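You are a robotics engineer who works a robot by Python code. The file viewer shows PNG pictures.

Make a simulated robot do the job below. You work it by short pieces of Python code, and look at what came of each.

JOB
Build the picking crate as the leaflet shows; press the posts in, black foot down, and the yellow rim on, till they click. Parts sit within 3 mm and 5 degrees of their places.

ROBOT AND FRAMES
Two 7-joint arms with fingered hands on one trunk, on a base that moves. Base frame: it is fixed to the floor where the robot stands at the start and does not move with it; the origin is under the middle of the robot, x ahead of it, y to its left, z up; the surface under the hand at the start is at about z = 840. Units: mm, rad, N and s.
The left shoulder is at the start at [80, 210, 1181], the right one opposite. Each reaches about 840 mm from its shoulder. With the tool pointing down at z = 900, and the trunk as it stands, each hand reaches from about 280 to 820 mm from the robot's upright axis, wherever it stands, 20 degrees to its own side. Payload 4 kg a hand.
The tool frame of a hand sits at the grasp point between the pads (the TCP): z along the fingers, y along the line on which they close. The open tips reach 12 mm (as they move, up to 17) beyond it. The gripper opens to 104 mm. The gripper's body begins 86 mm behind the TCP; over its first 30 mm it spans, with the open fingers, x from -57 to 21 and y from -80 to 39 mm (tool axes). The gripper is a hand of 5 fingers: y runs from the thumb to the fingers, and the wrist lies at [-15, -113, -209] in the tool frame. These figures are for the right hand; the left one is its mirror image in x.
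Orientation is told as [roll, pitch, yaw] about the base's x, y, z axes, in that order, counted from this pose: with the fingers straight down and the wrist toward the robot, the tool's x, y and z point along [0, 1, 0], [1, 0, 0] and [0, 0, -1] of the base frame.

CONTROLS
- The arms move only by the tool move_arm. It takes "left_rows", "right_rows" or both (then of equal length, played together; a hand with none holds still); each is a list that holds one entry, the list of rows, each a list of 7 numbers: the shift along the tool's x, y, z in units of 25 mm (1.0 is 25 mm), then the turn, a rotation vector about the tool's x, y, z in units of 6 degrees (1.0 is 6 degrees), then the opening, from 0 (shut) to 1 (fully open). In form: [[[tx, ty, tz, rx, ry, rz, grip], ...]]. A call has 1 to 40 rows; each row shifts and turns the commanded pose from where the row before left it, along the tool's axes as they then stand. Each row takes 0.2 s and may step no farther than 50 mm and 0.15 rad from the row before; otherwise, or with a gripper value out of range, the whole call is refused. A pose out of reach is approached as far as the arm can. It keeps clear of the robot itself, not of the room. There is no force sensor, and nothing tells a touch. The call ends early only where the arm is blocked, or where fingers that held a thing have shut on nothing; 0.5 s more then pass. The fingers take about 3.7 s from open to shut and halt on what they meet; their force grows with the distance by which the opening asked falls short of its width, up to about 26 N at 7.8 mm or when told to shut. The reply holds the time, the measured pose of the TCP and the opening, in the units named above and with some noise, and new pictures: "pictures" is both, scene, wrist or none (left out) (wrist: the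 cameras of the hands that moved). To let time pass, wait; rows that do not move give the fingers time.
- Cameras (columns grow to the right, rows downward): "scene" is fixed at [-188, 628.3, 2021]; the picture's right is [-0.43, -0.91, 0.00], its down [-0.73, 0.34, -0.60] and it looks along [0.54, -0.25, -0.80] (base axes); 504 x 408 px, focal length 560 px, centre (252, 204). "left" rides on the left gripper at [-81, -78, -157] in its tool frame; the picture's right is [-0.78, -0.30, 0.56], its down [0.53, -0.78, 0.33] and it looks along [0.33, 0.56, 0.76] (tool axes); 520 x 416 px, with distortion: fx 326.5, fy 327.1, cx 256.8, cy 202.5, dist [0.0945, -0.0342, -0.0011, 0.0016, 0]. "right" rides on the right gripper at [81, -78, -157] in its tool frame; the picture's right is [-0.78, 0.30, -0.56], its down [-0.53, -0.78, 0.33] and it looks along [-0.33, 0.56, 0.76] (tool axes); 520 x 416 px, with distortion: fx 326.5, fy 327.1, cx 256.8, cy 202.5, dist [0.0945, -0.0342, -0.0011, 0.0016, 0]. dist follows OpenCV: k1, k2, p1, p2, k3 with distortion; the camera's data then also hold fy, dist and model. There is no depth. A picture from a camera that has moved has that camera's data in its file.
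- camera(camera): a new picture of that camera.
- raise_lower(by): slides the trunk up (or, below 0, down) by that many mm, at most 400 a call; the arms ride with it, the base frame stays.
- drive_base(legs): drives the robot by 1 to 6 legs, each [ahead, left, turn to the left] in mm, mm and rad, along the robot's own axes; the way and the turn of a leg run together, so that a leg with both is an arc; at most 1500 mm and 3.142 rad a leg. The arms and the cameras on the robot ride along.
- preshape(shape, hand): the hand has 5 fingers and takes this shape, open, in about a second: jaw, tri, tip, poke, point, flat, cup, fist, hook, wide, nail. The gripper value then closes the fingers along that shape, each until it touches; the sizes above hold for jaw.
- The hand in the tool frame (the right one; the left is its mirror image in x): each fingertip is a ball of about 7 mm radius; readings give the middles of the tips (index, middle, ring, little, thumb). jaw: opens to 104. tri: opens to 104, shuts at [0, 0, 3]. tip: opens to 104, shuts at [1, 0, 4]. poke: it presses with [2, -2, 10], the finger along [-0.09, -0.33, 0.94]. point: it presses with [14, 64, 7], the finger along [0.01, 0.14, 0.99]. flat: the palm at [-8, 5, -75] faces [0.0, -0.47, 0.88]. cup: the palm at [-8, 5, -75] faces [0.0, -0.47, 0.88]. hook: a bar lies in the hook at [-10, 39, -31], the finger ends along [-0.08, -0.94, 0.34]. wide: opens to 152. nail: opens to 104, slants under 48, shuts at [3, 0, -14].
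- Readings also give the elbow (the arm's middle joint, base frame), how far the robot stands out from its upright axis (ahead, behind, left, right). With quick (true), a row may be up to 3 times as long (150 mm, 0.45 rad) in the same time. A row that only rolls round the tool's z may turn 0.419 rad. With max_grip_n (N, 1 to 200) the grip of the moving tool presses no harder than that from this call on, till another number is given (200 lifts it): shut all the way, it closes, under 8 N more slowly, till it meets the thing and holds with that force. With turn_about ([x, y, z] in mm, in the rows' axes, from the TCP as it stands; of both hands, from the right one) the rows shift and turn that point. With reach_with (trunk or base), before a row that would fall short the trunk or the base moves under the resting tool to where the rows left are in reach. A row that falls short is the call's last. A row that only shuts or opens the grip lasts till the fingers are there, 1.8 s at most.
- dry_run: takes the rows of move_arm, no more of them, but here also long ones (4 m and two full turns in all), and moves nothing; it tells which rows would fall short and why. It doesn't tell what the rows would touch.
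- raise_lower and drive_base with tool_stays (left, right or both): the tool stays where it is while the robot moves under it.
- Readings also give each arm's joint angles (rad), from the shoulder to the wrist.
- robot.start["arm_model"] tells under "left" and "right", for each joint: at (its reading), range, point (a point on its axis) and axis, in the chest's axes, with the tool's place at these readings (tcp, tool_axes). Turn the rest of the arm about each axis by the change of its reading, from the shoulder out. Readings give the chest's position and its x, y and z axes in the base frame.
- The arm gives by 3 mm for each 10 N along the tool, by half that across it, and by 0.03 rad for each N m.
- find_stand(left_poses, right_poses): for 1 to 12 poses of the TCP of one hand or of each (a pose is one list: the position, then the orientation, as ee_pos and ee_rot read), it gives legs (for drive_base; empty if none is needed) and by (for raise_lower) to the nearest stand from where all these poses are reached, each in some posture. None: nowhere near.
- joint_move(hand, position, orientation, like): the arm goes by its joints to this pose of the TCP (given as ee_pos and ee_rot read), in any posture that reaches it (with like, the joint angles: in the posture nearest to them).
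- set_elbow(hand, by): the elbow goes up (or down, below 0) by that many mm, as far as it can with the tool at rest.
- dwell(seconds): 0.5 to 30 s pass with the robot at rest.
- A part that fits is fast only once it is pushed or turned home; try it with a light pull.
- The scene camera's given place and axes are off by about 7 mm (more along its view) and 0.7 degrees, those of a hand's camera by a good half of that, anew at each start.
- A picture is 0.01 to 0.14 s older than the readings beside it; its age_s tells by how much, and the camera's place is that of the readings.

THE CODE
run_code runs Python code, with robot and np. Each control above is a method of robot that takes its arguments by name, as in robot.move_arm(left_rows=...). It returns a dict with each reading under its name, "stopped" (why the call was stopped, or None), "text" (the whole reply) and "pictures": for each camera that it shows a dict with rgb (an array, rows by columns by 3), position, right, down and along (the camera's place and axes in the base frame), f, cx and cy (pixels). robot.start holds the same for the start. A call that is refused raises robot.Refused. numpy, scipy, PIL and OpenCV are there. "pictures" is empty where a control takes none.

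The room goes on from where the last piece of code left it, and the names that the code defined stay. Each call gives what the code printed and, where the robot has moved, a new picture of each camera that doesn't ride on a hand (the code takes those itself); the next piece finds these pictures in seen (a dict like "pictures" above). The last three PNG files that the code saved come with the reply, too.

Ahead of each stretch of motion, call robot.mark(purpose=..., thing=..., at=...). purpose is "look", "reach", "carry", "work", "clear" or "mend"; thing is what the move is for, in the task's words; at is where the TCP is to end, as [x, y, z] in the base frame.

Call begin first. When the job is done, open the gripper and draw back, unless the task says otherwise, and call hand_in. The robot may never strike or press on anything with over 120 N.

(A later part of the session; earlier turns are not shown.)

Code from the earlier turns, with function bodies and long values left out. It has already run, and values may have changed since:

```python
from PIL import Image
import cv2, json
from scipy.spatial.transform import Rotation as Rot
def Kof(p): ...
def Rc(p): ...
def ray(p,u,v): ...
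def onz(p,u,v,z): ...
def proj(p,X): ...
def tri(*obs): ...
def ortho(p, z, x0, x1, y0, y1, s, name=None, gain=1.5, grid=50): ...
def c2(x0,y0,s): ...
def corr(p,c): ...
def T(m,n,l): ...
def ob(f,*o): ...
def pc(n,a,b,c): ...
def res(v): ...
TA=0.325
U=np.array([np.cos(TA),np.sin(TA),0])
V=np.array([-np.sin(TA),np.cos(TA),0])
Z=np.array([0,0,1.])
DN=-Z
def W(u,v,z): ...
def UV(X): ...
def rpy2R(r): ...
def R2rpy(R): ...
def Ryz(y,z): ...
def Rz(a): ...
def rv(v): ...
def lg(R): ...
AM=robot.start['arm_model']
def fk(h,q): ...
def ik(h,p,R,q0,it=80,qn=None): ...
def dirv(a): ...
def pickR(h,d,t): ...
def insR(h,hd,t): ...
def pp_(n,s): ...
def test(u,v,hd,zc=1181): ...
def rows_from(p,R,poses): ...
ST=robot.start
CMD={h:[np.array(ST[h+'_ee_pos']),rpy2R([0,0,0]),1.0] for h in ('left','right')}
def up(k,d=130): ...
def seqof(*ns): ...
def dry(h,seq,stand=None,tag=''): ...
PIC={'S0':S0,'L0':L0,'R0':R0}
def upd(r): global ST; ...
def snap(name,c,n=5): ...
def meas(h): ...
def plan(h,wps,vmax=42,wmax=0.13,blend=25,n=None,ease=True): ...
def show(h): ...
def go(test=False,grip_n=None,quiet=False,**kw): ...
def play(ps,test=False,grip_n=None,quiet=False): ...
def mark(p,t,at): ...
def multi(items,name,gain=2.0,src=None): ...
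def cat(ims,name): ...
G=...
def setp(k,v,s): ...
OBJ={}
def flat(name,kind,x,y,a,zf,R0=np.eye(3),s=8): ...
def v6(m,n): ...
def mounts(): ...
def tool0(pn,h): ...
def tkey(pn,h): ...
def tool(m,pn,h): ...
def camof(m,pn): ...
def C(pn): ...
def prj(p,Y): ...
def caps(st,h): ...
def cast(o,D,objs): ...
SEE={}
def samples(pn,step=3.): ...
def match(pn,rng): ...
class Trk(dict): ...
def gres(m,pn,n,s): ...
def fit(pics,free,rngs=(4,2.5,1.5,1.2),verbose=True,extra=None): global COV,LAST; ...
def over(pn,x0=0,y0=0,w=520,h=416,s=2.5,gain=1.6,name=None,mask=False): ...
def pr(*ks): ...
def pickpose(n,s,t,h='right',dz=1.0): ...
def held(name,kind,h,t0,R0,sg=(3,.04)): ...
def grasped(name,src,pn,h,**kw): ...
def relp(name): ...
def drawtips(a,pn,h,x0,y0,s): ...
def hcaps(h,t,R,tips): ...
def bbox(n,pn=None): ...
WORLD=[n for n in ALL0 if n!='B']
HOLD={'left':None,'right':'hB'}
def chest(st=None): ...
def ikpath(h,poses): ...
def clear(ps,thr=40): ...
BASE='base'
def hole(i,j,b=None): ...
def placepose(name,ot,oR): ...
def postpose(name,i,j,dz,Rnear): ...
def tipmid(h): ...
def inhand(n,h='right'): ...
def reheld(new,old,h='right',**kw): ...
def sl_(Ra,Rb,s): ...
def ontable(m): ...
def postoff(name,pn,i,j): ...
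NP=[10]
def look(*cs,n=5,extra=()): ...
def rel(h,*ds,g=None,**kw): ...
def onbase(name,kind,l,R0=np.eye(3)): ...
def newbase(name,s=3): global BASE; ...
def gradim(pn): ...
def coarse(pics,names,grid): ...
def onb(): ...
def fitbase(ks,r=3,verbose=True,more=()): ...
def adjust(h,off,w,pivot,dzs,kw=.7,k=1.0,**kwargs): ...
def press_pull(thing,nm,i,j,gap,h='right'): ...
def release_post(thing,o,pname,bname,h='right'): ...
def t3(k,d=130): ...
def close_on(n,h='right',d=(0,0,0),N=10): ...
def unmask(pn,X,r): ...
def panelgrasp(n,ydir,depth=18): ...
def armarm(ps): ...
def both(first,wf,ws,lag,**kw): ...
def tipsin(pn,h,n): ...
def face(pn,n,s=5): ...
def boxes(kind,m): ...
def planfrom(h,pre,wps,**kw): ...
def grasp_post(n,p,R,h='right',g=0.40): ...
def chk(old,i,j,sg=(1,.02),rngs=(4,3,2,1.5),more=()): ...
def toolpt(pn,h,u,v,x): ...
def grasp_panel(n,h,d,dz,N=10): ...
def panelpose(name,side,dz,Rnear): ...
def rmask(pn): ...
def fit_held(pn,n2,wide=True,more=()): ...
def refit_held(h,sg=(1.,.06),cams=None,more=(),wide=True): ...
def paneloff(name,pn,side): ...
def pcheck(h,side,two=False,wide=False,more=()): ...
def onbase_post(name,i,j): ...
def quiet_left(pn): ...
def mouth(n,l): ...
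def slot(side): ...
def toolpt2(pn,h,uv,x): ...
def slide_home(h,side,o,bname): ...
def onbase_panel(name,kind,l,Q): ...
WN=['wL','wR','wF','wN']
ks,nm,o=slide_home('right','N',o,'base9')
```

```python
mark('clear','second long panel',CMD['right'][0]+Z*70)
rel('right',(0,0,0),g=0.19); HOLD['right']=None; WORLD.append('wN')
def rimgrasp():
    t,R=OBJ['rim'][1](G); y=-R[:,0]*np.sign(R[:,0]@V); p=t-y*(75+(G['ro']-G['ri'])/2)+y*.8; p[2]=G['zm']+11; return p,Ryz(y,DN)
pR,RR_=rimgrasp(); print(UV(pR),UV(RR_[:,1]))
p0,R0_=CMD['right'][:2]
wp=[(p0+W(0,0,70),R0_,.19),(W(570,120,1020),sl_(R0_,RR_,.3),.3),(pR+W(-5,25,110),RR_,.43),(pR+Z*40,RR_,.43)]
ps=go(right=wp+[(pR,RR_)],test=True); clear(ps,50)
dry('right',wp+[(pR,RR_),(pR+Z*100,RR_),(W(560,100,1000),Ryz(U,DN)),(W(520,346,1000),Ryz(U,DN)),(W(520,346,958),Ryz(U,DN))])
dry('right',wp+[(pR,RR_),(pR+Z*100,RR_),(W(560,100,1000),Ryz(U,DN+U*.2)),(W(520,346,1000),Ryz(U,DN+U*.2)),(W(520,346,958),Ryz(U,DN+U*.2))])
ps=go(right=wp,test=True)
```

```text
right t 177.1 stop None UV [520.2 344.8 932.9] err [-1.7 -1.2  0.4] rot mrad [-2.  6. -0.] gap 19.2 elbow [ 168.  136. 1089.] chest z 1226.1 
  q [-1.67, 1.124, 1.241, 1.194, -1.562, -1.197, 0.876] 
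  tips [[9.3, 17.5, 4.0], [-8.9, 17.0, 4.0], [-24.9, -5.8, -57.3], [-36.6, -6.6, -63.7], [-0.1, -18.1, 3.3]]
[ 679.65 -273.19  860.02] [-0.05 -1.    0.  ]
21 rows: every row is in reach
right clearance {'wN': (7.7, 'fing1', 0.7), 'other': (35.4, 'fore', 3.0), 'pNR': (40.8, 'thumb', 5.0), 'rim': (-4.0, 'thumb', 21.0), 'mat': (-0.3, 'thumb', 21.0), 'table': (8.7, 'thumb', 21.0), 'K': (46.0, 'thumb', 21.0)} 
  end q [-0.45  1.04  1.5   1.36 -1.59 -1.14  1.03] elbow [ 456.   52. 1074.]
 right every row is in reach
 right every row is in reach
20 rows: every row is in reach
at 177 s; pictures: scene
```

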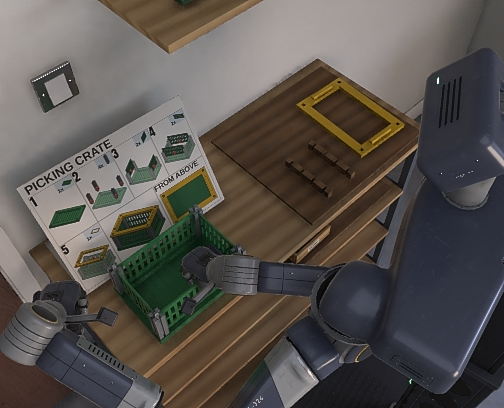

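```python
mark('reach','yellow rim',pR)
play(ps)
ks=look('right','left','scene',n=8); pn=ks[0]
fit(ks,['T',BASE,*WN],rngs=(4,3,2,1.5)); fit([pn,ks[2],'R0','R7','R34','R39','R40','L34'],['T','rim','ro','ri','rt','rh','hl','hw','hh'],rngs=(2,1.5,1.2),verbose=False); pr(BASE,*WN,'rim','ro','ri','rt','rh','hl','hw','hh')
d=tipsin(pn,'right','rim')
Image.fromarray(drawtips(over(pn,s=2.5),pn,'right',0,0,2.5)).save('a.png')
```

```text
right t 181.5 stop None UV [ 676.8 -273.8  898.4] err [-2.9 -0.6 -1.6] rot mrad [-4.  2. -3.] gap 43.1 elbow [ 465.   62. 1090.] chest z 1226.5 
  q [-0.45, 1.107, 1.47, 1.445, -1.607, -1.19, 0.941] 
  tips [[8.6, 29.0, 3.5], [-7.6, 28.3, 4.4], [-25.1, -7.3, -54.5], [-35.2, -7.3, -61.7], [0.5, -29.8, 2.5]]
R79:mat(28 0.33) R79:rim(391 0.12) L79:base9(191 0.28) L79:pFL(137 0.27) L79:pFR(8 0.24) L79:pNL(218 0.08) L79:wL(435 0.15) L79:wR(8 0.47) L79:wF(449 0.15) L79:wN(205 0.16) S79:mat(47 0.10) S79:rim(17 0.13) S79:base9(91 0.20) S79:pFL(64 0.32) S79:pFR(53 0.23) S79:pNL(86 0.36) S79:pNR(83 0.11) S79:wL(183 0.41) S79:wR(148 0.36) S79:wF(188 0.16) S79:wN(213 0.23)
ro=14.68(0.05), ri=11.72(0.05), rh=5.36(0.08), rt=11.79(0.09), hl=39.94(0.34), hw=5.76(0.05), hh=11.15(0.18), rim.x=751.93(0.07), rim.y=-114.76(0.10), rim.a=1.8469(0.0006), wL.0=-0.77(0.00), wL.1=-0.19(0.00), wL.2=0.19(0.00), wR.0=0.13(0.00), wR.1=0.25(0.00), wR.2=-0.06(0.00), wF.0=0.22(0.00), wF.1=0.10(0.00), wF.2=0.18(0.00), wN.0=-0.49(0.00), wN.1=-0.47(0.00), wN.2=-0.25(0.00), base9.x=455.02(0.00), base9.y=516.88(0.00), base9.a=0.3163(0.0000)
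tips in rim [[45.8, -5.8, 34.6], [46.6, 10.4, 33.7], [104.6, 2.0, 35.4]] mid [75.41  2.17 34.75]
at 182 s; pictures: scene, a.png
```

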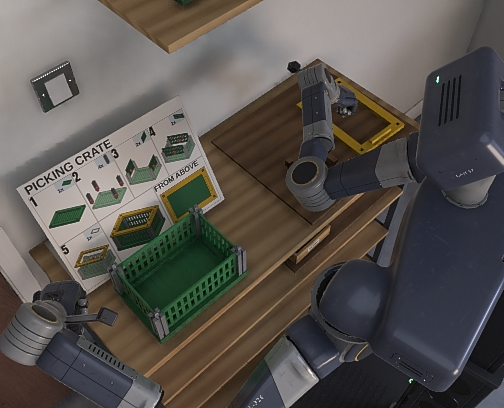

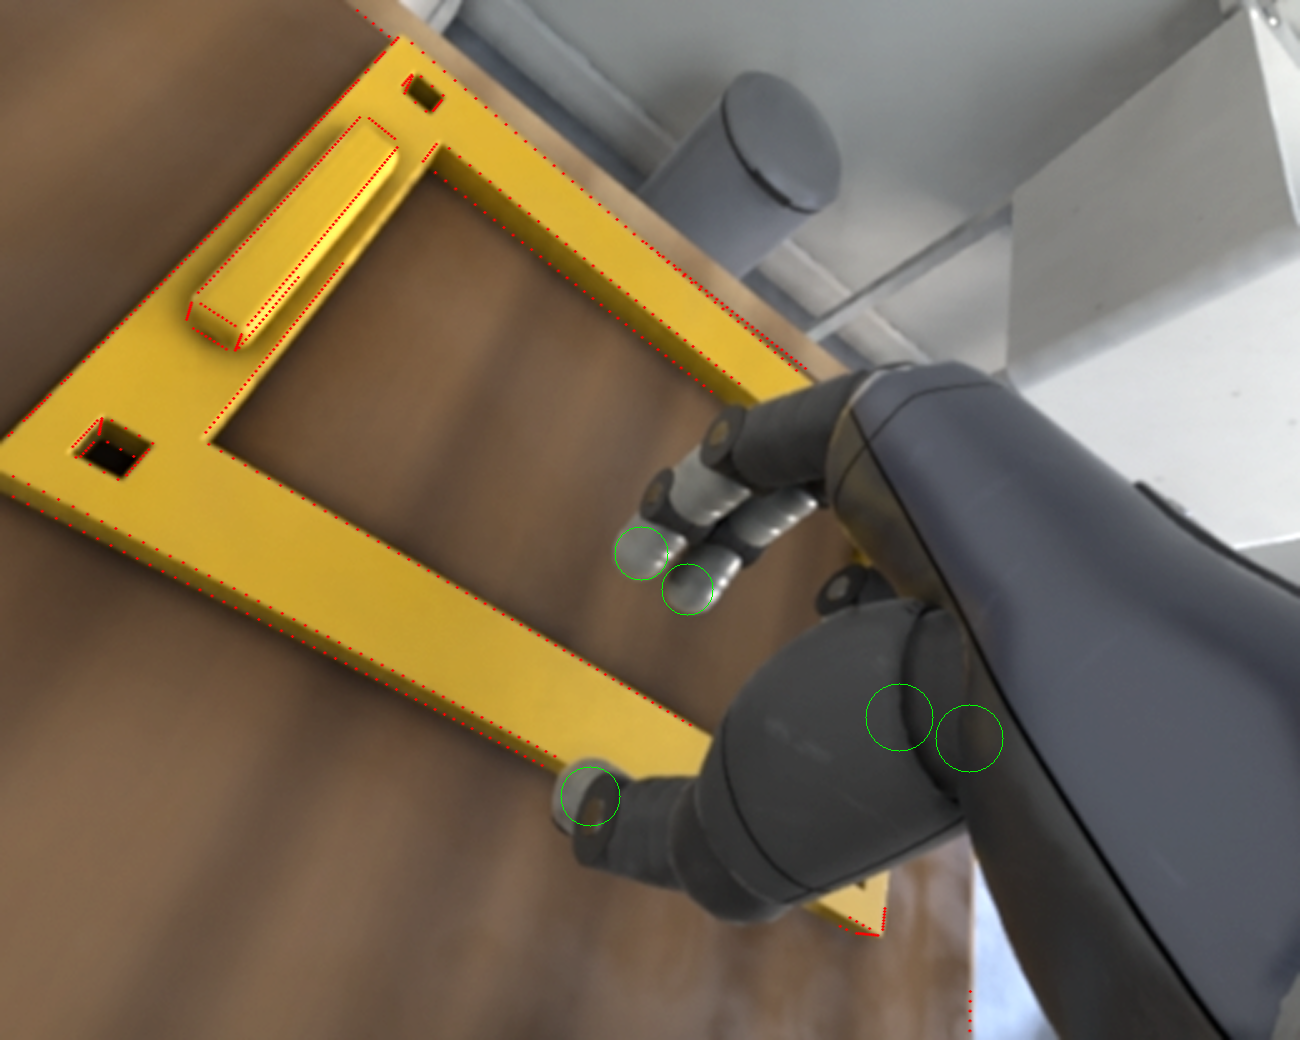

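```python
tr,Rr=OBJ['rim'][1](G); p,R,g=CMD['right']; p1=p+Rr@np.array([.8,-2.0,0])
play({'right':[(p1-Z*z,R,g) for z in(11,27,37,40.3)]})
play({'right':[(CMD['right'][0],R,0.)]},grip_n=13)
WORLD.remove('rim'); pn,=look('right',extra=['~rim'])
nm='h%d'%NP[0]; grasped(nm,'rim',pn,'right'); HOLD['right']=nm; SEE[pn]=WORLD+[nm]; fit_held(pn,nm); inhand(nm)
def riminfo(nm,pn):
    t,R=OBJ[nm][1](G,pn); print('rim centre',UV(t),'normal',UV(R[:,2])*1000)
riminfo(nm,pn)
Image.fromarray(drawtips(over(pn,s=2.5),pn,'right',0,0,2.5)).save('a.png')
```

```text
right t 182.8 stop None UV [ 679.3 -271.5  860.6] err [-2.4  1.   0.9] rot mrad [-3. -1. -5.] gap 43.6 elbow [ 459.   55. 1075.] chest z 1227.5 
  q [-0.445, 1.045, 1.515, 1.375, -1.583, -1.133, 1.019] 
  tips [[8.6, 29.0, 3.5], [-7.6, 28.3, 4.4], [-25.1, -7.3, -54.5], [-35.2, -7.3, -61.7], [0.5, -29.8, 2.5]]
right t 184.7 stop None UV [ 680.5 -271.6  860.6] err [-1.2  0.9  0.9] rot mrad [ 2. -3. -2.] gap 22.8 elbow [ 458.   56. 1077.] chest z 1227.4 
  q [-0.447, 1.047, 1.517, 1.379, -1.576, -1.133, 1.014] 
  tips [[9.9, 17.3, 4.1], [-8.9, 18.8, 4.0], [-25.0, -8.1, -59.9], [-36.5, -8.4, -66.6], [-0.4, -19.5, 2.9]]
(np.float64(1636.2993072119489), (np.float64(0.014999999999999986), np.float64(-0.015), np.float64(-0.015)))
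R80:mat(19 0.47) R80:h80(433 0.20)
h80.0=-0.35(0.09), h80.1=-1.61(0.10), h80.2=0.11(0.19), h80.3=0.0002(0.0012), h80.4=-0.0007(0.0015), h80.5=-0.0026(0.0007)
  t [ 0.16 76.04 -0.46] tips in part frame [array([ 58.7, -10. ,  -4.4]), array([57.3,  8.8, -4.4]), array([95.5,  0.1, -3.2])]
rim centre [ 675.86 -347.17  860.59] normal [   0.56   -0.29 1000.  ]
at 185 s; pictures: scene, a.png
```

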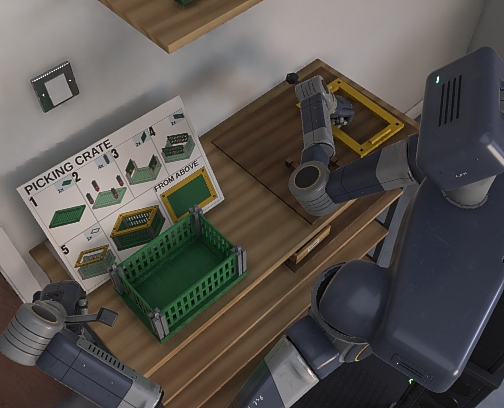

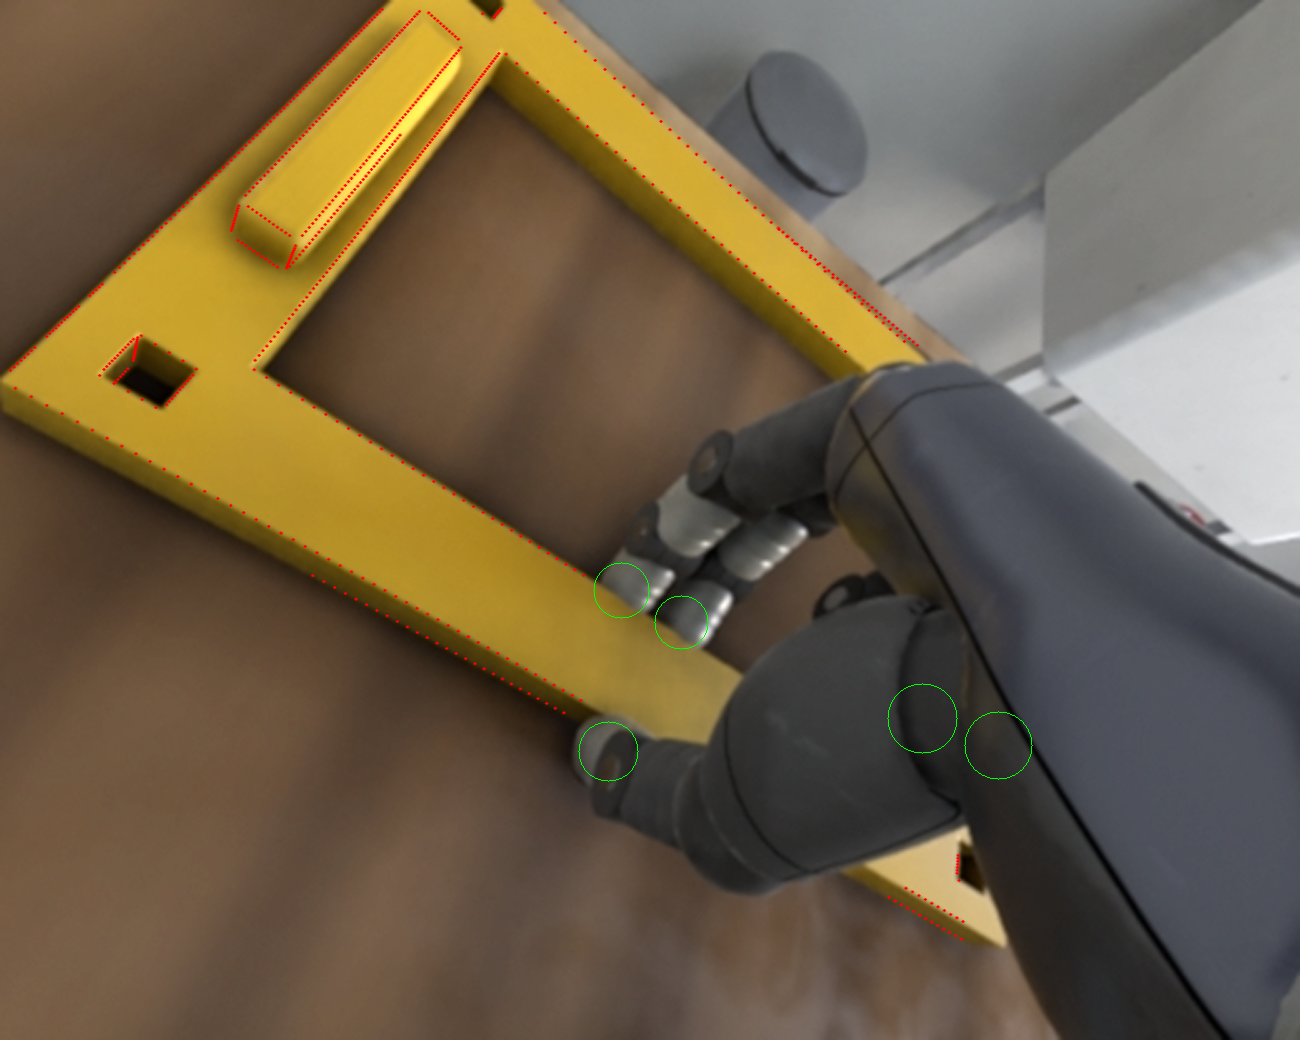

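```python
mark('carry','yellow rim',W(519,346,960))
p,R,g=CMD['right']; RR0=R.copy(); pR0=p.copy()
def lean(R,a): return R@rv([-a,0,0])
print(UV(lean(R,.05)[:,1]))
play({'right':[(p+Z*3,lean(R,.015),0.),(p+Z*9,lean(R,.035),0.),(p+Z*15,lean(R,.05),0.)]})
ks,nm=refit_held('right',sg=(1.5,.1)); riminfo(nm,ks[0])
Image.fromarray(drawtips(over(ks[0],s=2),ks[0],'right',0,0,2)).save('a.png')
```

```text
[-0.05 -1.    0.05]
right t 186.2 stop None UV [ 678.7 -272.3  873.8] err [-3.   0.2 -0.9] rot mrad [ 4.  2. -0.] gap 22.3 elbow [ 451.   57. 1074.] chest z 1227.5 
  q [-0.469, 1.04, 1.487, 1.393, -1.613, -1.15, 1.037] 
  tips [[9.9, 17.3, 4.1], [-8.9, 18.5, 4.6], [-25.4, -3.9, -65.4], [-37.0, -4.6, -70.4], [-1.1, -18.3, 2.4]]
(np.float64(1739.2291869207565), (np.float64(0.12000000000000002), np.float64(0.0), np.float64(0.0)))
R81:h81r(437 0.14)
h81r.0=-0.06(0.09), h81r.1=1.44(0.11), h81r.2=0.27(0.27), h81r.3=0.1214(0.0012), h81r.4=0.0042(0.0012), h81r.5=-0.0139(0.0006)
  t [ 1.18 76.96  9.01] tips in part frame [array([59.6, -9.9, -2.2]), array([58.8,  9. , -2.6]), array([95.4,  0.5, -4.8])]
rim centre [ 676.5  -349.32  868.06] normal [ -1.67 -74.33 997.23]
at 186 s; pictures: scene, a.png
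```

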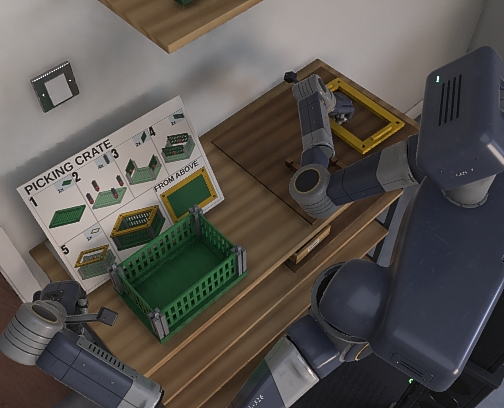

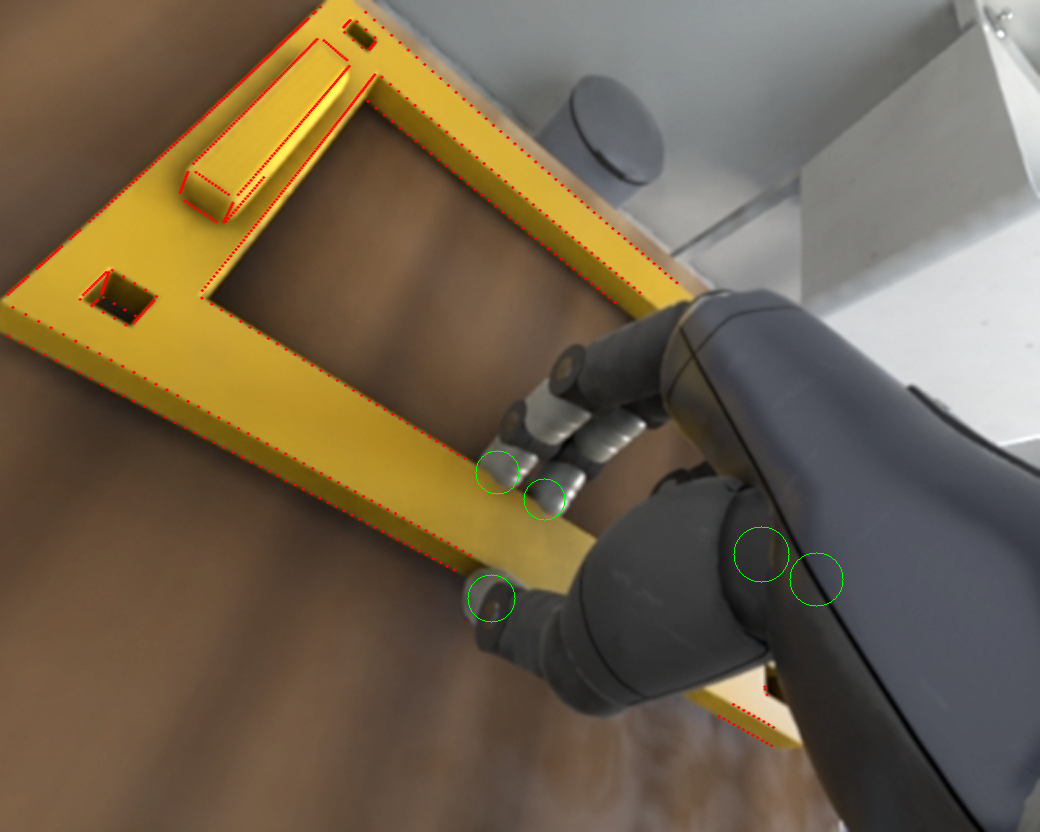

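```python
p,R,g=CMD['right']
pre=[(pR0+Z*8,lean(RR0,.028),0.),(pR0+Z*3,lean(RR0,.008),0.),(pR0+Z*1.5,RR0,0.)]
c0=OBJ['h80'][1](G,'R80')[0]; ang=G[BASE+'.a']+np.pi-G['rim.a']; n=16
s=np.cumsum(np.r_[.35,.7,np.ones(n-4),.7,.35]); s/=s[-1]; seq=list(pre)
for f in s:
    c=c0+W(-30*f,-6*f-14*np.sin(np.pi*f),0); seq.append((c+Rz(ang*f)@(pR0+Z*1.5-c0),Rz(ang*f)@RR0,0.))
HOLD['right']='h80'; ps={'right':seq}; play(ps,test=True); clear(ps,40)
cE=c0+W(-30,-6,0); Ub=dirv(G[BASE+'.a']); Vb=dirv(G[BASE+'.a']+np.pi/2); cC=OBJ[BASE][1](G)[0]+Z*103
for stand in[(160,-20,-.1),(160,-30,-.05),(160,0,-.1)]:
    for h,sg in(('right',-1),('left',1)):
        Rh=Ryz(-sg*Vb,DN); o_=Vb*116*sg
        c_=W(stand[0],stand[1],1226); Rb=Rz(TA+stand[2])
        for X in(cE,cC+Z*30,cC-Z*5):
            q,e,pts=ik(h,Rb.T@(X+o_-c_),Rb.T@Rh,AM[h]['at']); print(stand,h,round(e,1),q,UV(Rb@pts[3]+c_).round())
```

```text
19 rows: every row is in reach
right clearance {'table': (9.6, 'fing1', 3.0), 'table*': (9.3, 'held', 19.0), 'mat': (0.6, 'fing1', 3.0), 'mat*': (0.2, 'held', 3.0), 'K*': (16.0, 'held', 13.7)} 
  end q [ 0.09  0.59  1.36  1.75  0.04 -1.68 -1.27] elbow [420. -81. 976.]
(160, -20, -0.1) right 0.1 [ 0.68  1.15 -0.68  0.37  1.17 -1.78 -2.09] [ 397. -436. 1090.]
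(160, -20, -0.1) right 0.0 [-0.83  1.09  0.    0.85  0.46 -1.49 -0.76] [ 407.  -66. 1071.]
(160, -20, -0.1) right 0.0 [-0.85  1.04  0.03  0.83  0.44 -1.42 -0.8 ] [ 398.  -69. 1057.]
(160, -20, -0.1) left 0.0 [-0.17  1.01 -1.02  0.85  1.23 -1.05 -0.74] [ 503.  130. 1060.]
(160, -20, -0.1) left 0.1 [ 1.35  1.44 -1.42  0.84  1.98 -1.85 -1.91] [ 332.  468. 1186.]
(160, -20, -0.1) left 0.0 [ 1.34  1.38 -1.42  0.82  1.92 -1.82 -1.95] [ 333.  464. 1167.]
(160, -30, -0.05) right 0.1 [ 0.35  1.25  1.46  0.51 -0.92 -1.86 -2.47] [ 496. -337. 1131.]
(160, -30, -0.05) right 0.0 [-0.81  1.08  0.02  0.88  0.44 -1.49 -0.74] [ 411.  -68. 1068.]
(160, -30, -0.05) right 0.0 [-0.83  1.03  0.05  0.85  0.42 -1.43 -0.79] [ 401.  -72. 1054.]
(160, -30, -0.05) left 0.0 [-0.21  1.03 -1.01  0.82  1.25 -1.05 -0.77] [ 495.  125. 1063.]
(160, -30, -0.05) left 0.1 [ 1.25  1.45 -1.4   0.76  1.96 -1.87 -1.94] [ 336.  459. 1187.]
(160, -30, -0.05) left 0.1 [ 1.24  1.38 -1.4   0.73  1.9  -1.83 -1.98] [ 337.  455. 1168.]
(160, 0, -0.1) right 0.3 [ 0.62  1.23 -0.4   0.17  0.9  -1.78 -2.21] [ 418. -407. 1108.]
(160, 0, -0.1) right 0.0 [-0.78  1.05 -0.04  0.94  0.51 -1.53 -0.75] [ 410.  -61. 1059.]
(160, 0, -0.1) right 0.0 [-0.8   0.99  0.    0.92  0.48 -1.47 -0.8 ] [ 399.  -63. 1045.]
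(160, 0, -0.1) left 0.0 [-0.24  1.05 -1.    0.76  1.24 -1.02 -0.75] [ 503.  131. 1068.]
(160, 0, -0.1) left 0.0 [ 1.37  1.43 -1.42  0.94  1.99 -1.82 -1.84] [ 325.  489. 1183.]
(160, 0, -0.1) left 0.0 [ 1.37  1.37 -1.43  0.92  1.93 -1.78 -1.88] [ 326.  485. 1163.]
at 186 s; pictures: scene
```

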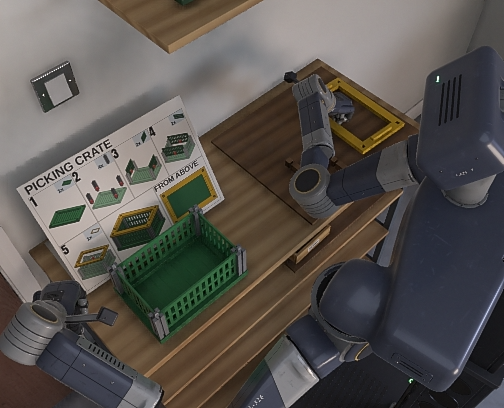

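```python
import inspect
print(len(ps['right']))
for p,R,g in ps['right']: print(np.round(UV(p),1), np.round(R[:,1],2), np.round(R[:,2],2), g)
```

```text
19
[ 681.7 -272.5  867.7] [ 0.27 -0.96  0.03] [ 0.01 -0.03 -1.  ] 0.0
[ 681.7 -272.5  862.7] [ 0.27 -0.96  0.01] [ 0.   -0.01 -1.  ] 0.0
[ 681.7 -272.5  861.2] [ 0.27 -0.96  0.  ] [ 0.  0. -1.] 0.0
[ 677.9 -273.6  861.2] [ 0.31 -0.95  0.  ] [ 0.  0. -1.] 0.0
[ 670.5 -276.   861.2] [ 0.39 -0.92  0.  ] [ 0.  0. -1.] 0.0
[ 659.8 -280.2  861.2] [ 0.49 -0.87  0.  ] [ 0.  0. -1.] 0.0
[ 649.3 -285.1  861.2] [ 0.58 -0.81  0.  ] [ 0.  0. -1.] 0.0
[ 639.1 -290.5  861.2] [ 0.67 -0.74  0.  ] [ 0.  0. -1.] 0.0
[ 629.3 -296.2  861.2] [ 0.75 -0.66  0.  ] [ 0.  0. -1.] 0.0
[ 619.9 -302.1  861.2] [ 0.82 -0.57  0.  ] [ 0.  0. -1.] 0.0
[ 611.  -308.2  861.2] [ 0.88 -0.47  0.  ] [ 0.  0. -1.] 0.0
[ 602.9 -314.4  861.2] [ 0.93 -0.37  0.  ] [ 0.  0. -1.] 0.0
[ 595.4 -320.5  861.2] [ 0.97 -0.26  0.  ] [ 0.  0. -1.] 0.0
[ 588.7 -326.5  861.2] [ 0.99 -0.15  0.  ] [ 0.  0. -1.] 0.0
[ 583.  -332.5  861.2] [ 1.   -0.03  0.  ] [ 0.  0. -1.] 0.0
[ 578.1 -338.4  861.2] [1.   0.08 0.  ] [ 0.  0. -1.] 0.0
[ 574.1 -344.2  861.2] [0.98 0.2  0.  ] [ 0.  0. -1.] 0.0
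[ 571.9 -348.3  861.2] [0.96 0.27 0.  ] [ 0.  0. -1.] 0.0
[ 571.  -350.4  861.2] [0.95 0.31 0.  ] [ 0.  0. -1.] 0.0
at 186 s; pictures: none, as the robot has not moved
```

```python
ks=look('scene','right')
print(ks)
a=over(ks[0],0,0,504,408,2.5,1.2,'s.png')
Image.fromarray(cv2.resize(PIC[ks[0]]['rgb'].astype(np.uint8),None,fx=2.5,fy=2.5,interpolation=cv2.INTER_CUBIC)).save('s0.png')
over(ks[1],0,0,520,416,2,1.4,'r.png')
show('right');show('left')
print(UV(Ub),UV(Vb),UV(cC),UV(cE))
```

```text
['S82', 'R82']
right t 186.2 stop None UV [ 678.7 -272.3  873.8] err [-3.   0.2 -0.9] rot mrad [ 4.  2. -0.] gap 22.3 elbow [ 451.   57. 1074.] chest z 1227.5 
  q [-0.469, 1.04, 1.487, 1.393, -1.613, -1.15, 1.037] 
  tips [[9.9, 17.3, 4.1], [-8.9, 18.5, 4.6], [-25.4, -3.9, -65.4], [-37.0, -4.6, -70.4], [-1.1, -18.3, 2.4]]
left t 186.2 stop None UV [ 558.3  589.4 1061.3] err [-1.7 -0.6  1.3] rot mrad [5. 0. 4.] gap 18.4 elbow [ 214.  581. 1133.] chest z 1227.5 
  q [1.211, 1.297, -0.96, 1.232, 1.58, -1.604, -0.84] 
  tips [[-8.8, 17.3, 3.3], [8.3, 16.7, 4.0], [24.7, -6.6, -55.2], [36.2, -7.6, -61.8], [-0.7, -17.8, 4.0]]
[ 1.   -0.01  0.  ] [0.01 1.   0.  ] [596.25 344.53 960.66] [ 645.86 -353.17  860.59]
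at 186 s; pictures: s.png, s0.png, r.png
```

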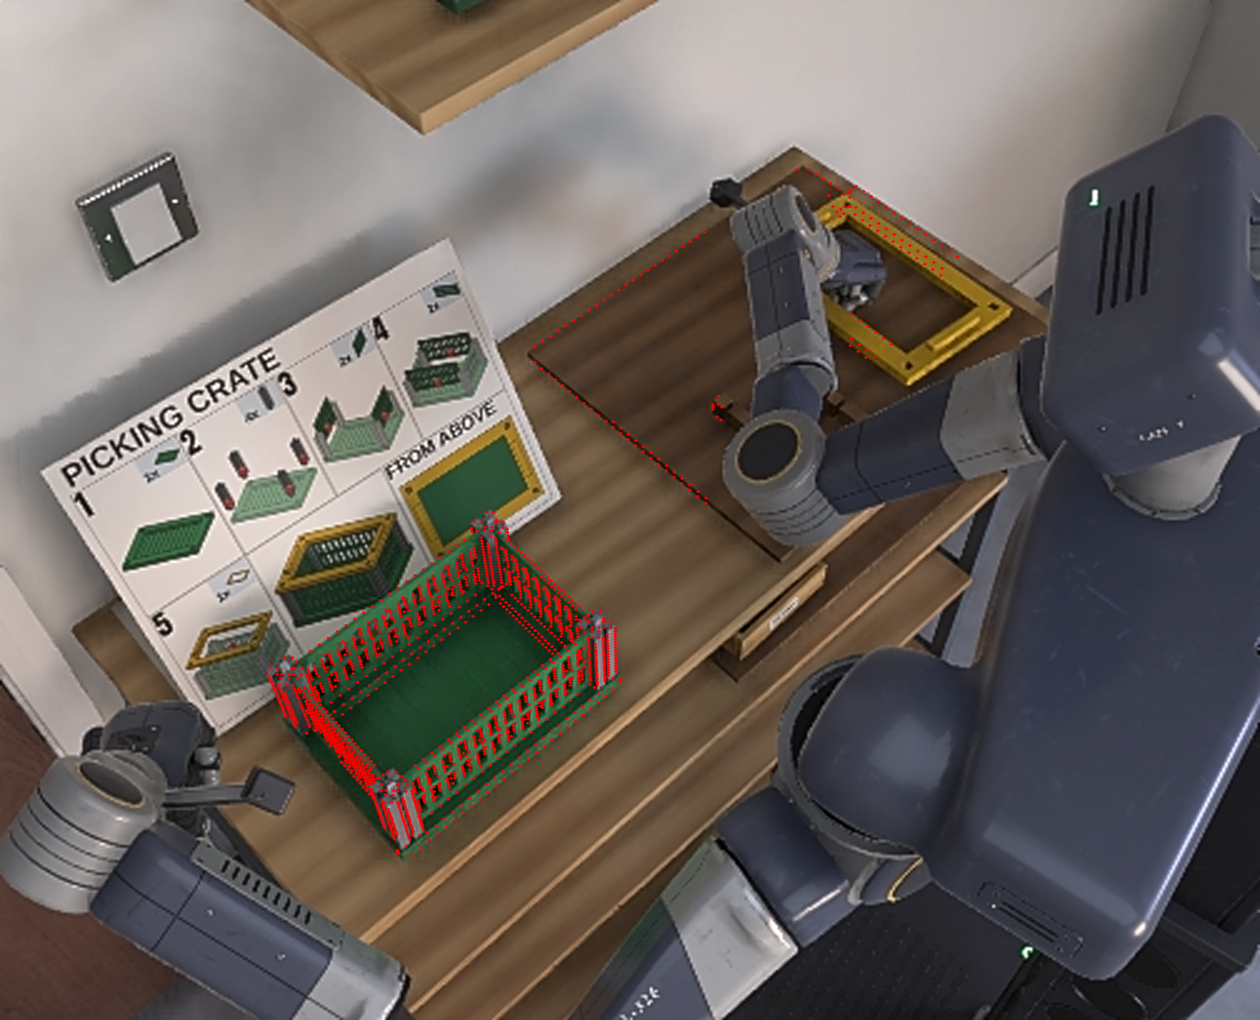

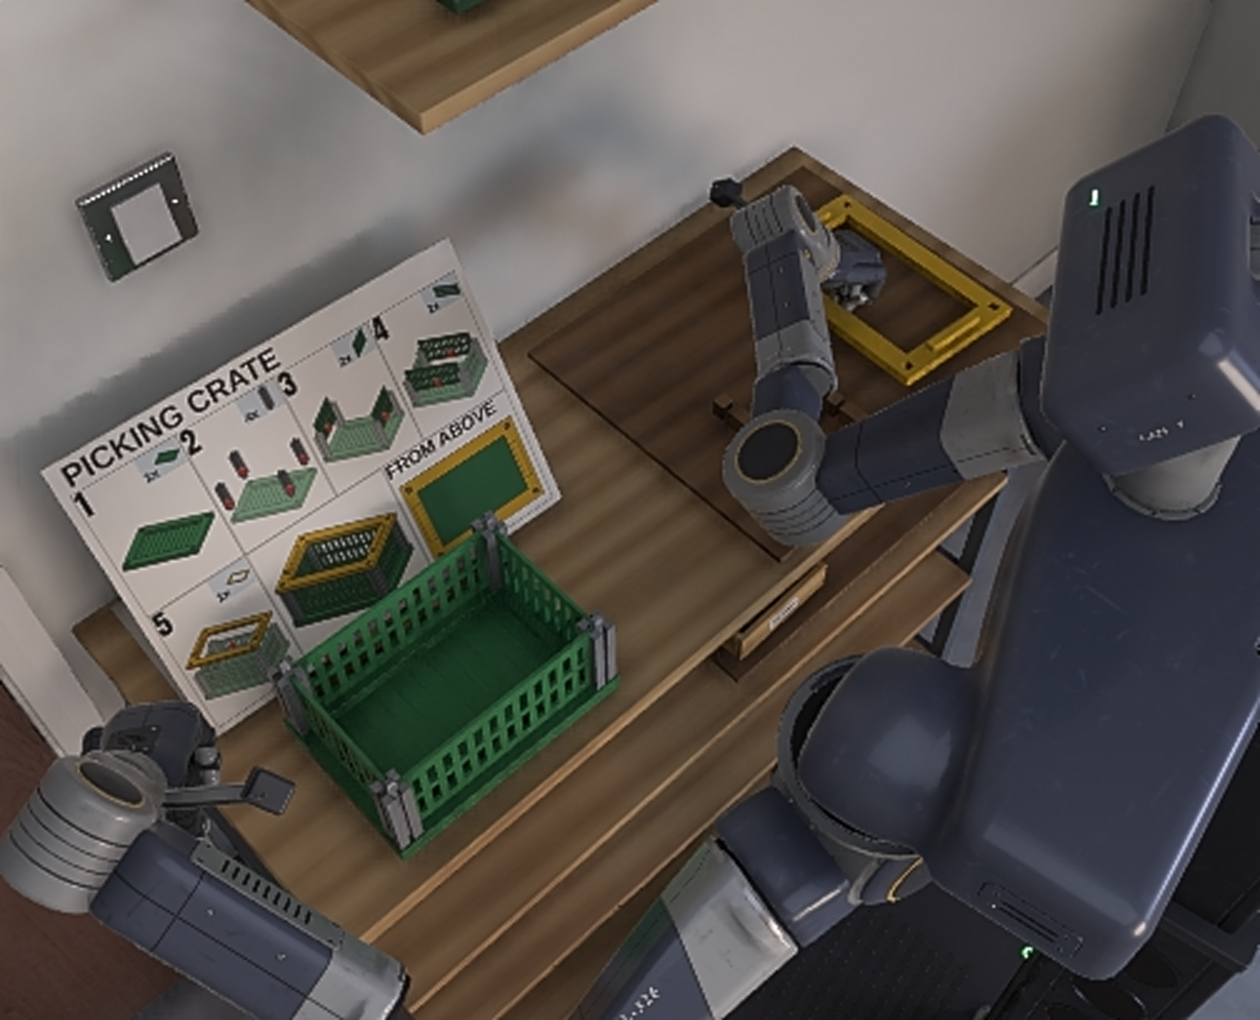

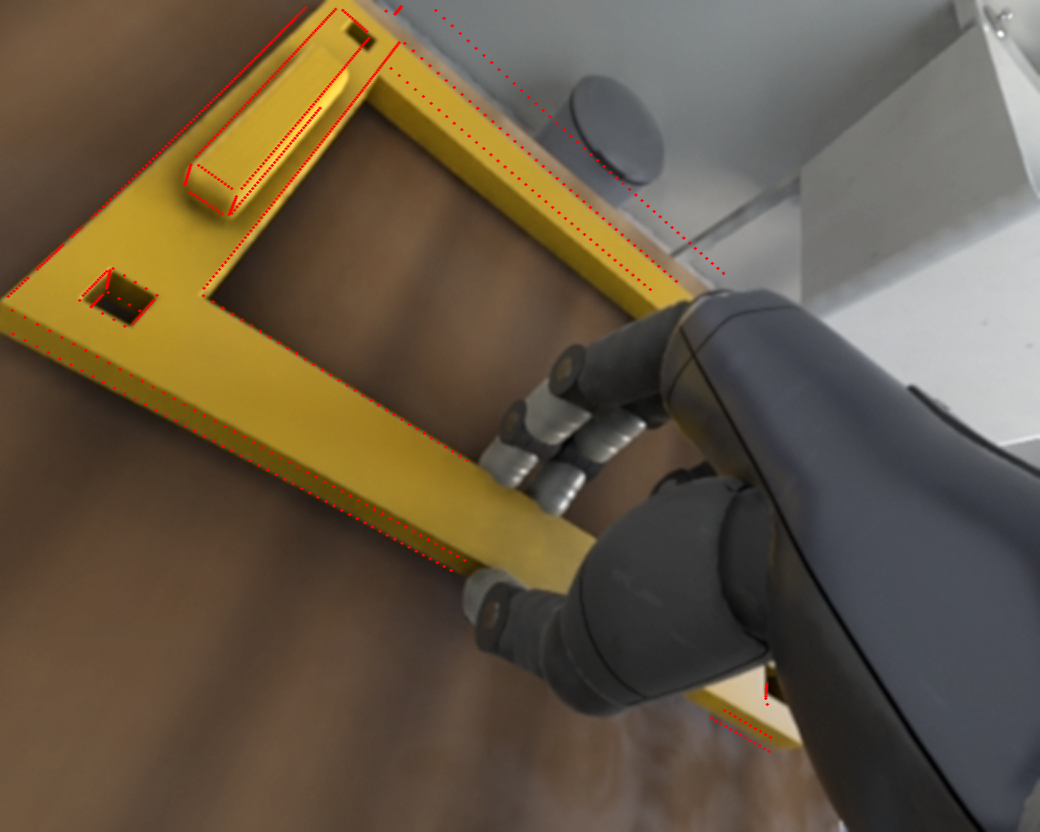

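```python
mark('work','yellow rim',ps['right'][-1][0])
play(ps)
ks=look('scene','right')
over(ks[1],0,0,520,416,2,1.4,'r.png');over(ks[0],0,0,504,408,2.5,1.2,'s.png');print(ks)
```

```text
right t 190.4 stop None UV [ 569.  -349.8  860.5] err [-2.   0.6 -0.7] rot mrad [-4.  3.  2.] gap 22.1 elbow [422. -83. 975.] chest z 1225.4 
  q [0.115, 0.583, 1.351, 1.758, 0.049, -1.696, -1.276] 
  tips [[7.3, 17.3, 4.0], [-9.0, 17.3, 3.6], [-25.4, -3.9, -65.4], [-37.0, -4.6, -70.4], [-1.4, -18.7, 3.5]]
['S83', 'R83']
at 190 s; pictures: scene, r.png, s.png
```

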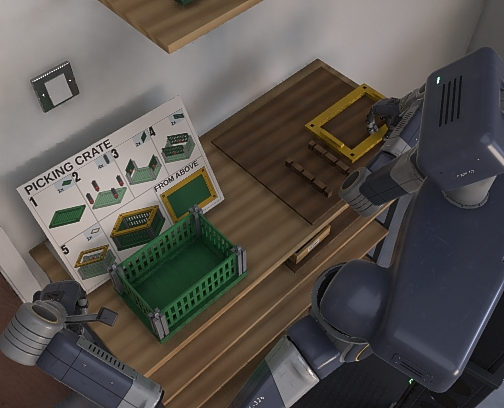

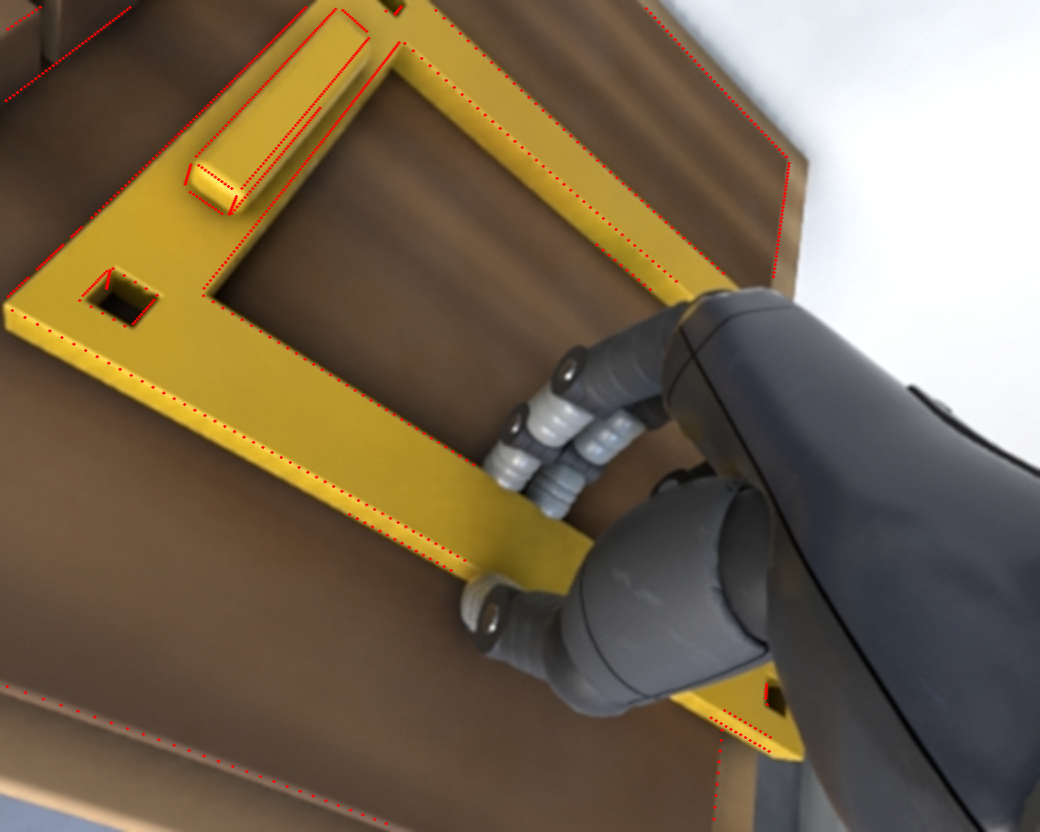

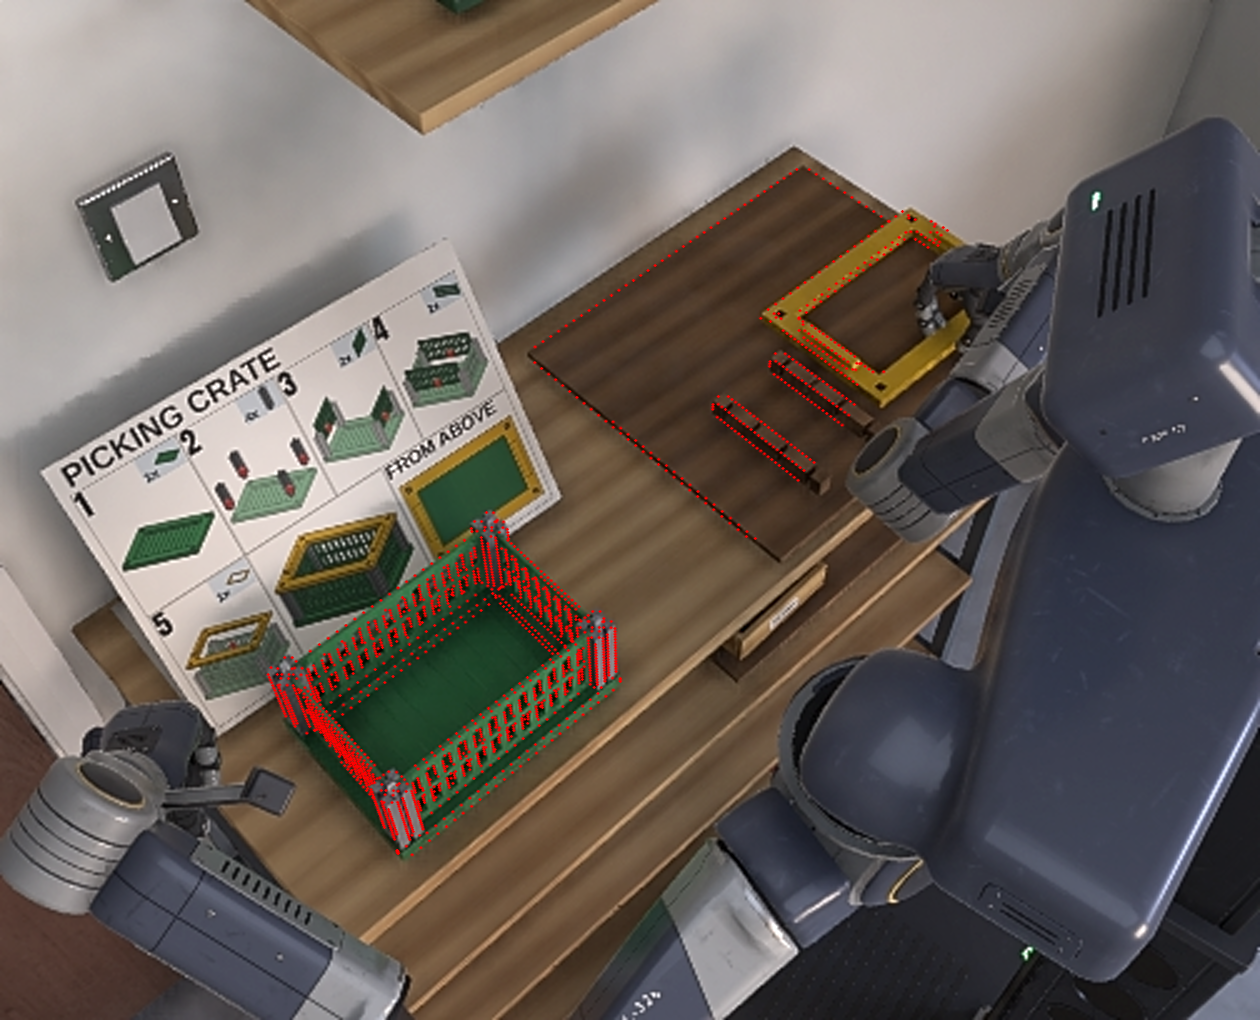

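```python
t,R=OBJ['h80'][1](G,'R83'); print(UV(t),R)
flat('rim2','rim',t[0],t[1],np.arctan2(R[1,0],R[0,0]),lambda m:m['zm']+m['rt'])
for k in ks: SEE[k]=[('rim2' if n=='h80' else n) for n in SEE[k]]
fit(ks,['rim2','T'],rngs=(4,3,2,1.5,1.2)); pr('rim2'); riminfo('rim2','R83')
print('yaw rel',(G['rim2.a']-TA), 'crate',G[BASE+'.a']-TA)
over(ks[1],0,0,520,416,2,1.4,'r.png')
print(ST['text'][:3000])
```

```text
[ 644.87 -350.04  860.73] [[-0.95  0.32 -0.  ]
 [-0.32 -0.95  0.01]
 [ 0.    0.01  1.  ]]
S83:K(90 0.09) S83:mat(67 0.09) S83:base9(89 0.20) S83:pFL(63 0.26) S83:pFR(53 0.18) S83:pNL(78 0.31) S83:pNR(81 0.10) S83:wL(175 0.32) S83:wR(138 0.32) S83:wF(176 0.14) S83:wN(202 0.21) S83:rim2(115 0.13) R83:K(18 0.38) R83:mat(69 0.15) R83:rim2(397 0.20)
rim2.x=722.60(0.10), rim2.y=-126.86(0.14), rim2.a=-2.8220(0.0009)
rim centre [ 644.27 -350.96  860.81] normal [   0.    0. 1000.]
yaw rel -3.147017320609346 crate -0.00867235890480228
time_s: 190.4
left_ee_pos: [340.8, 736.7, 1061.2]
left_ee_rot: [0.004, 0.003, -0.271]
left_finger_gap: 18.4
left_shape: tri
left_fingertips: [[-8.8, 17.3, 3.3], [8.3, 16.7, 4.0], [24.7, -6.6, -55.2], [36.2, -7.6, -61.8], [-0.7, -17.8, 4.0]]
left_joint angles: [1.21, 1.299, -0.96, 1.23, 1.58, -1.604, -0.84]
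left_elbow: [21.1, 621.9, 1130.8]
right_ee_pos: [650.9, -149.8, 860.5]
right_ee_rot: [-0.004, 0.003, 0.318]
right_finger_gap: 22.1
right_shape: tri
right_fingertips: [[7.3, 17.3, 4.0], [-9.0, 17.3, 3.6], [-25.4, -3.9, -65.4], [-37.0, -4.6, -70.4], [-1.4, -18.7, 3.5]]
right_joint angles: [0.115, 0.583, 1.351, 1.758, 0.049, -1.696, -1.276]
right_elbow: [426.7, 56.1, 975.0]
right joints allow a turn about the tool's z of: [4.189, -0.698]
trunk travel left (down, up): [-601.0, 239.0]
robot x, y, heading: [112.6, 118.7, 0.51]
stands out: [564.0, 270.0, 567.0, 565.0]
chest position: [112.9, 120.6, 1225.4]
chest axes: [[0.871, 0.4914, -0.0021], [-0.4914, 0.871, -0.0009], [0.0014, 0.0019, 1.0]]
at 190 s; pictures: r.png
```

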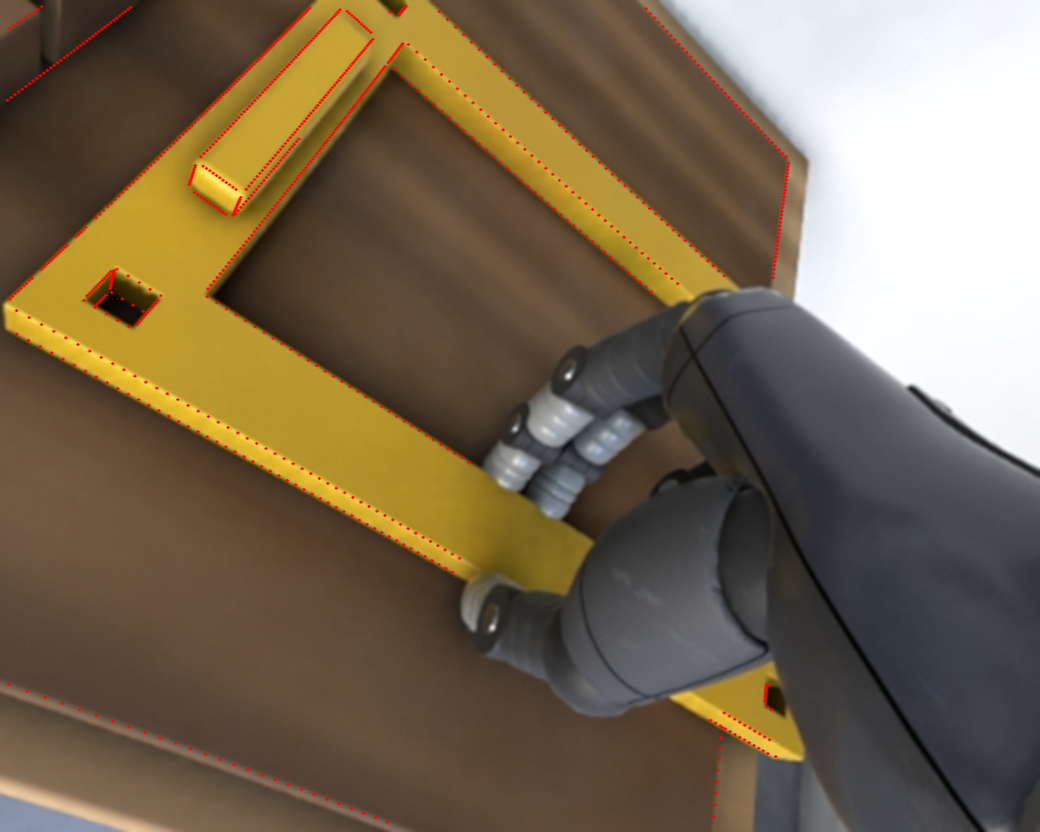

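```python
cR,RRim=OBJ['rim2'][1](G,None); ar=G['rim2.a']+np.pi; Ur=np.array([np.cos(ar),np.sin(ar),0]); Vr=np.cross(Z,Ur)
zg=G['zm']+11
gR=(np.r_[(cR-116.5*Vr)[:2],zg],Ryz(Vr,DN)); gL=(np.r_[(cR+116.5*Vr)[:2],zg],Ryz(-Vr,DN))
eR=(cC-116.5*Vb,Ryz(Vb,DN)); eL=(cC+116.5*Vb,Ryz(-Vb,DN))
def R2rpy(R):
    R0=np.array([[0,1,0],[1,0,0],[0,0,-1.]]).T
    return Rot.from_matrix(R@R0.T).as_euler('xyz')
print(R2rpy(CMD['right'][1]))
P=lambda k,dz=0:[float(x) for x in np.r_[k[0]+Z*dz,R2rpy(k[1])]]
r=robot.find_stand(left_poses=[P(gL),P(gL,130),P(eL),P(eL,40)],right_poses=[P(gR),P(gR,130),P(eR),P(eR,40)]); print(r['text'][:400])
for st in [(160,-30,-0.05),(160,-30,0),(150,-40,0),(160,-60,0),(170,-40,0),(160,-60,0.08)]:
    print(st)
    dry('right',[(gR[0]+Z*70,gR[1]),gR,(gR[0]+Z*130,gR[1]),(eR[0]+Z*40,eR[1]),(eR[0]-Z*10,eR[1])],st)
    dry('left',[(gL[0]+Z*70,gL[1]),gL,(gL[0]+Z*130,gL[1]),(eL[0]+Z*40,eL[1]),(eL[0]-Z*10,eL[1])],st)
```

```text
[0.   0.   0.32]
legs: [[0.0, -150.0, 0.0], [0.0, 0.0, -0.262]]
by: -100.0
(160, -30, -0.05)
 right every row is in reach
 left every row is in reach
(160, -30, 0)
 right every row is in reach
 left every row is in reach
(150, -40, 0)
 right every row is in reach
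 left every row is in reach
(160, -60, 0)
 right every row is in reach
 left every row is in reach
(170, -40, 0)
 right every row is in reach
 left every row is in reach
(160, -60, 0.08)
 right every row is in reach
 left every row is in reach
at 190 s; pictures: scene
```

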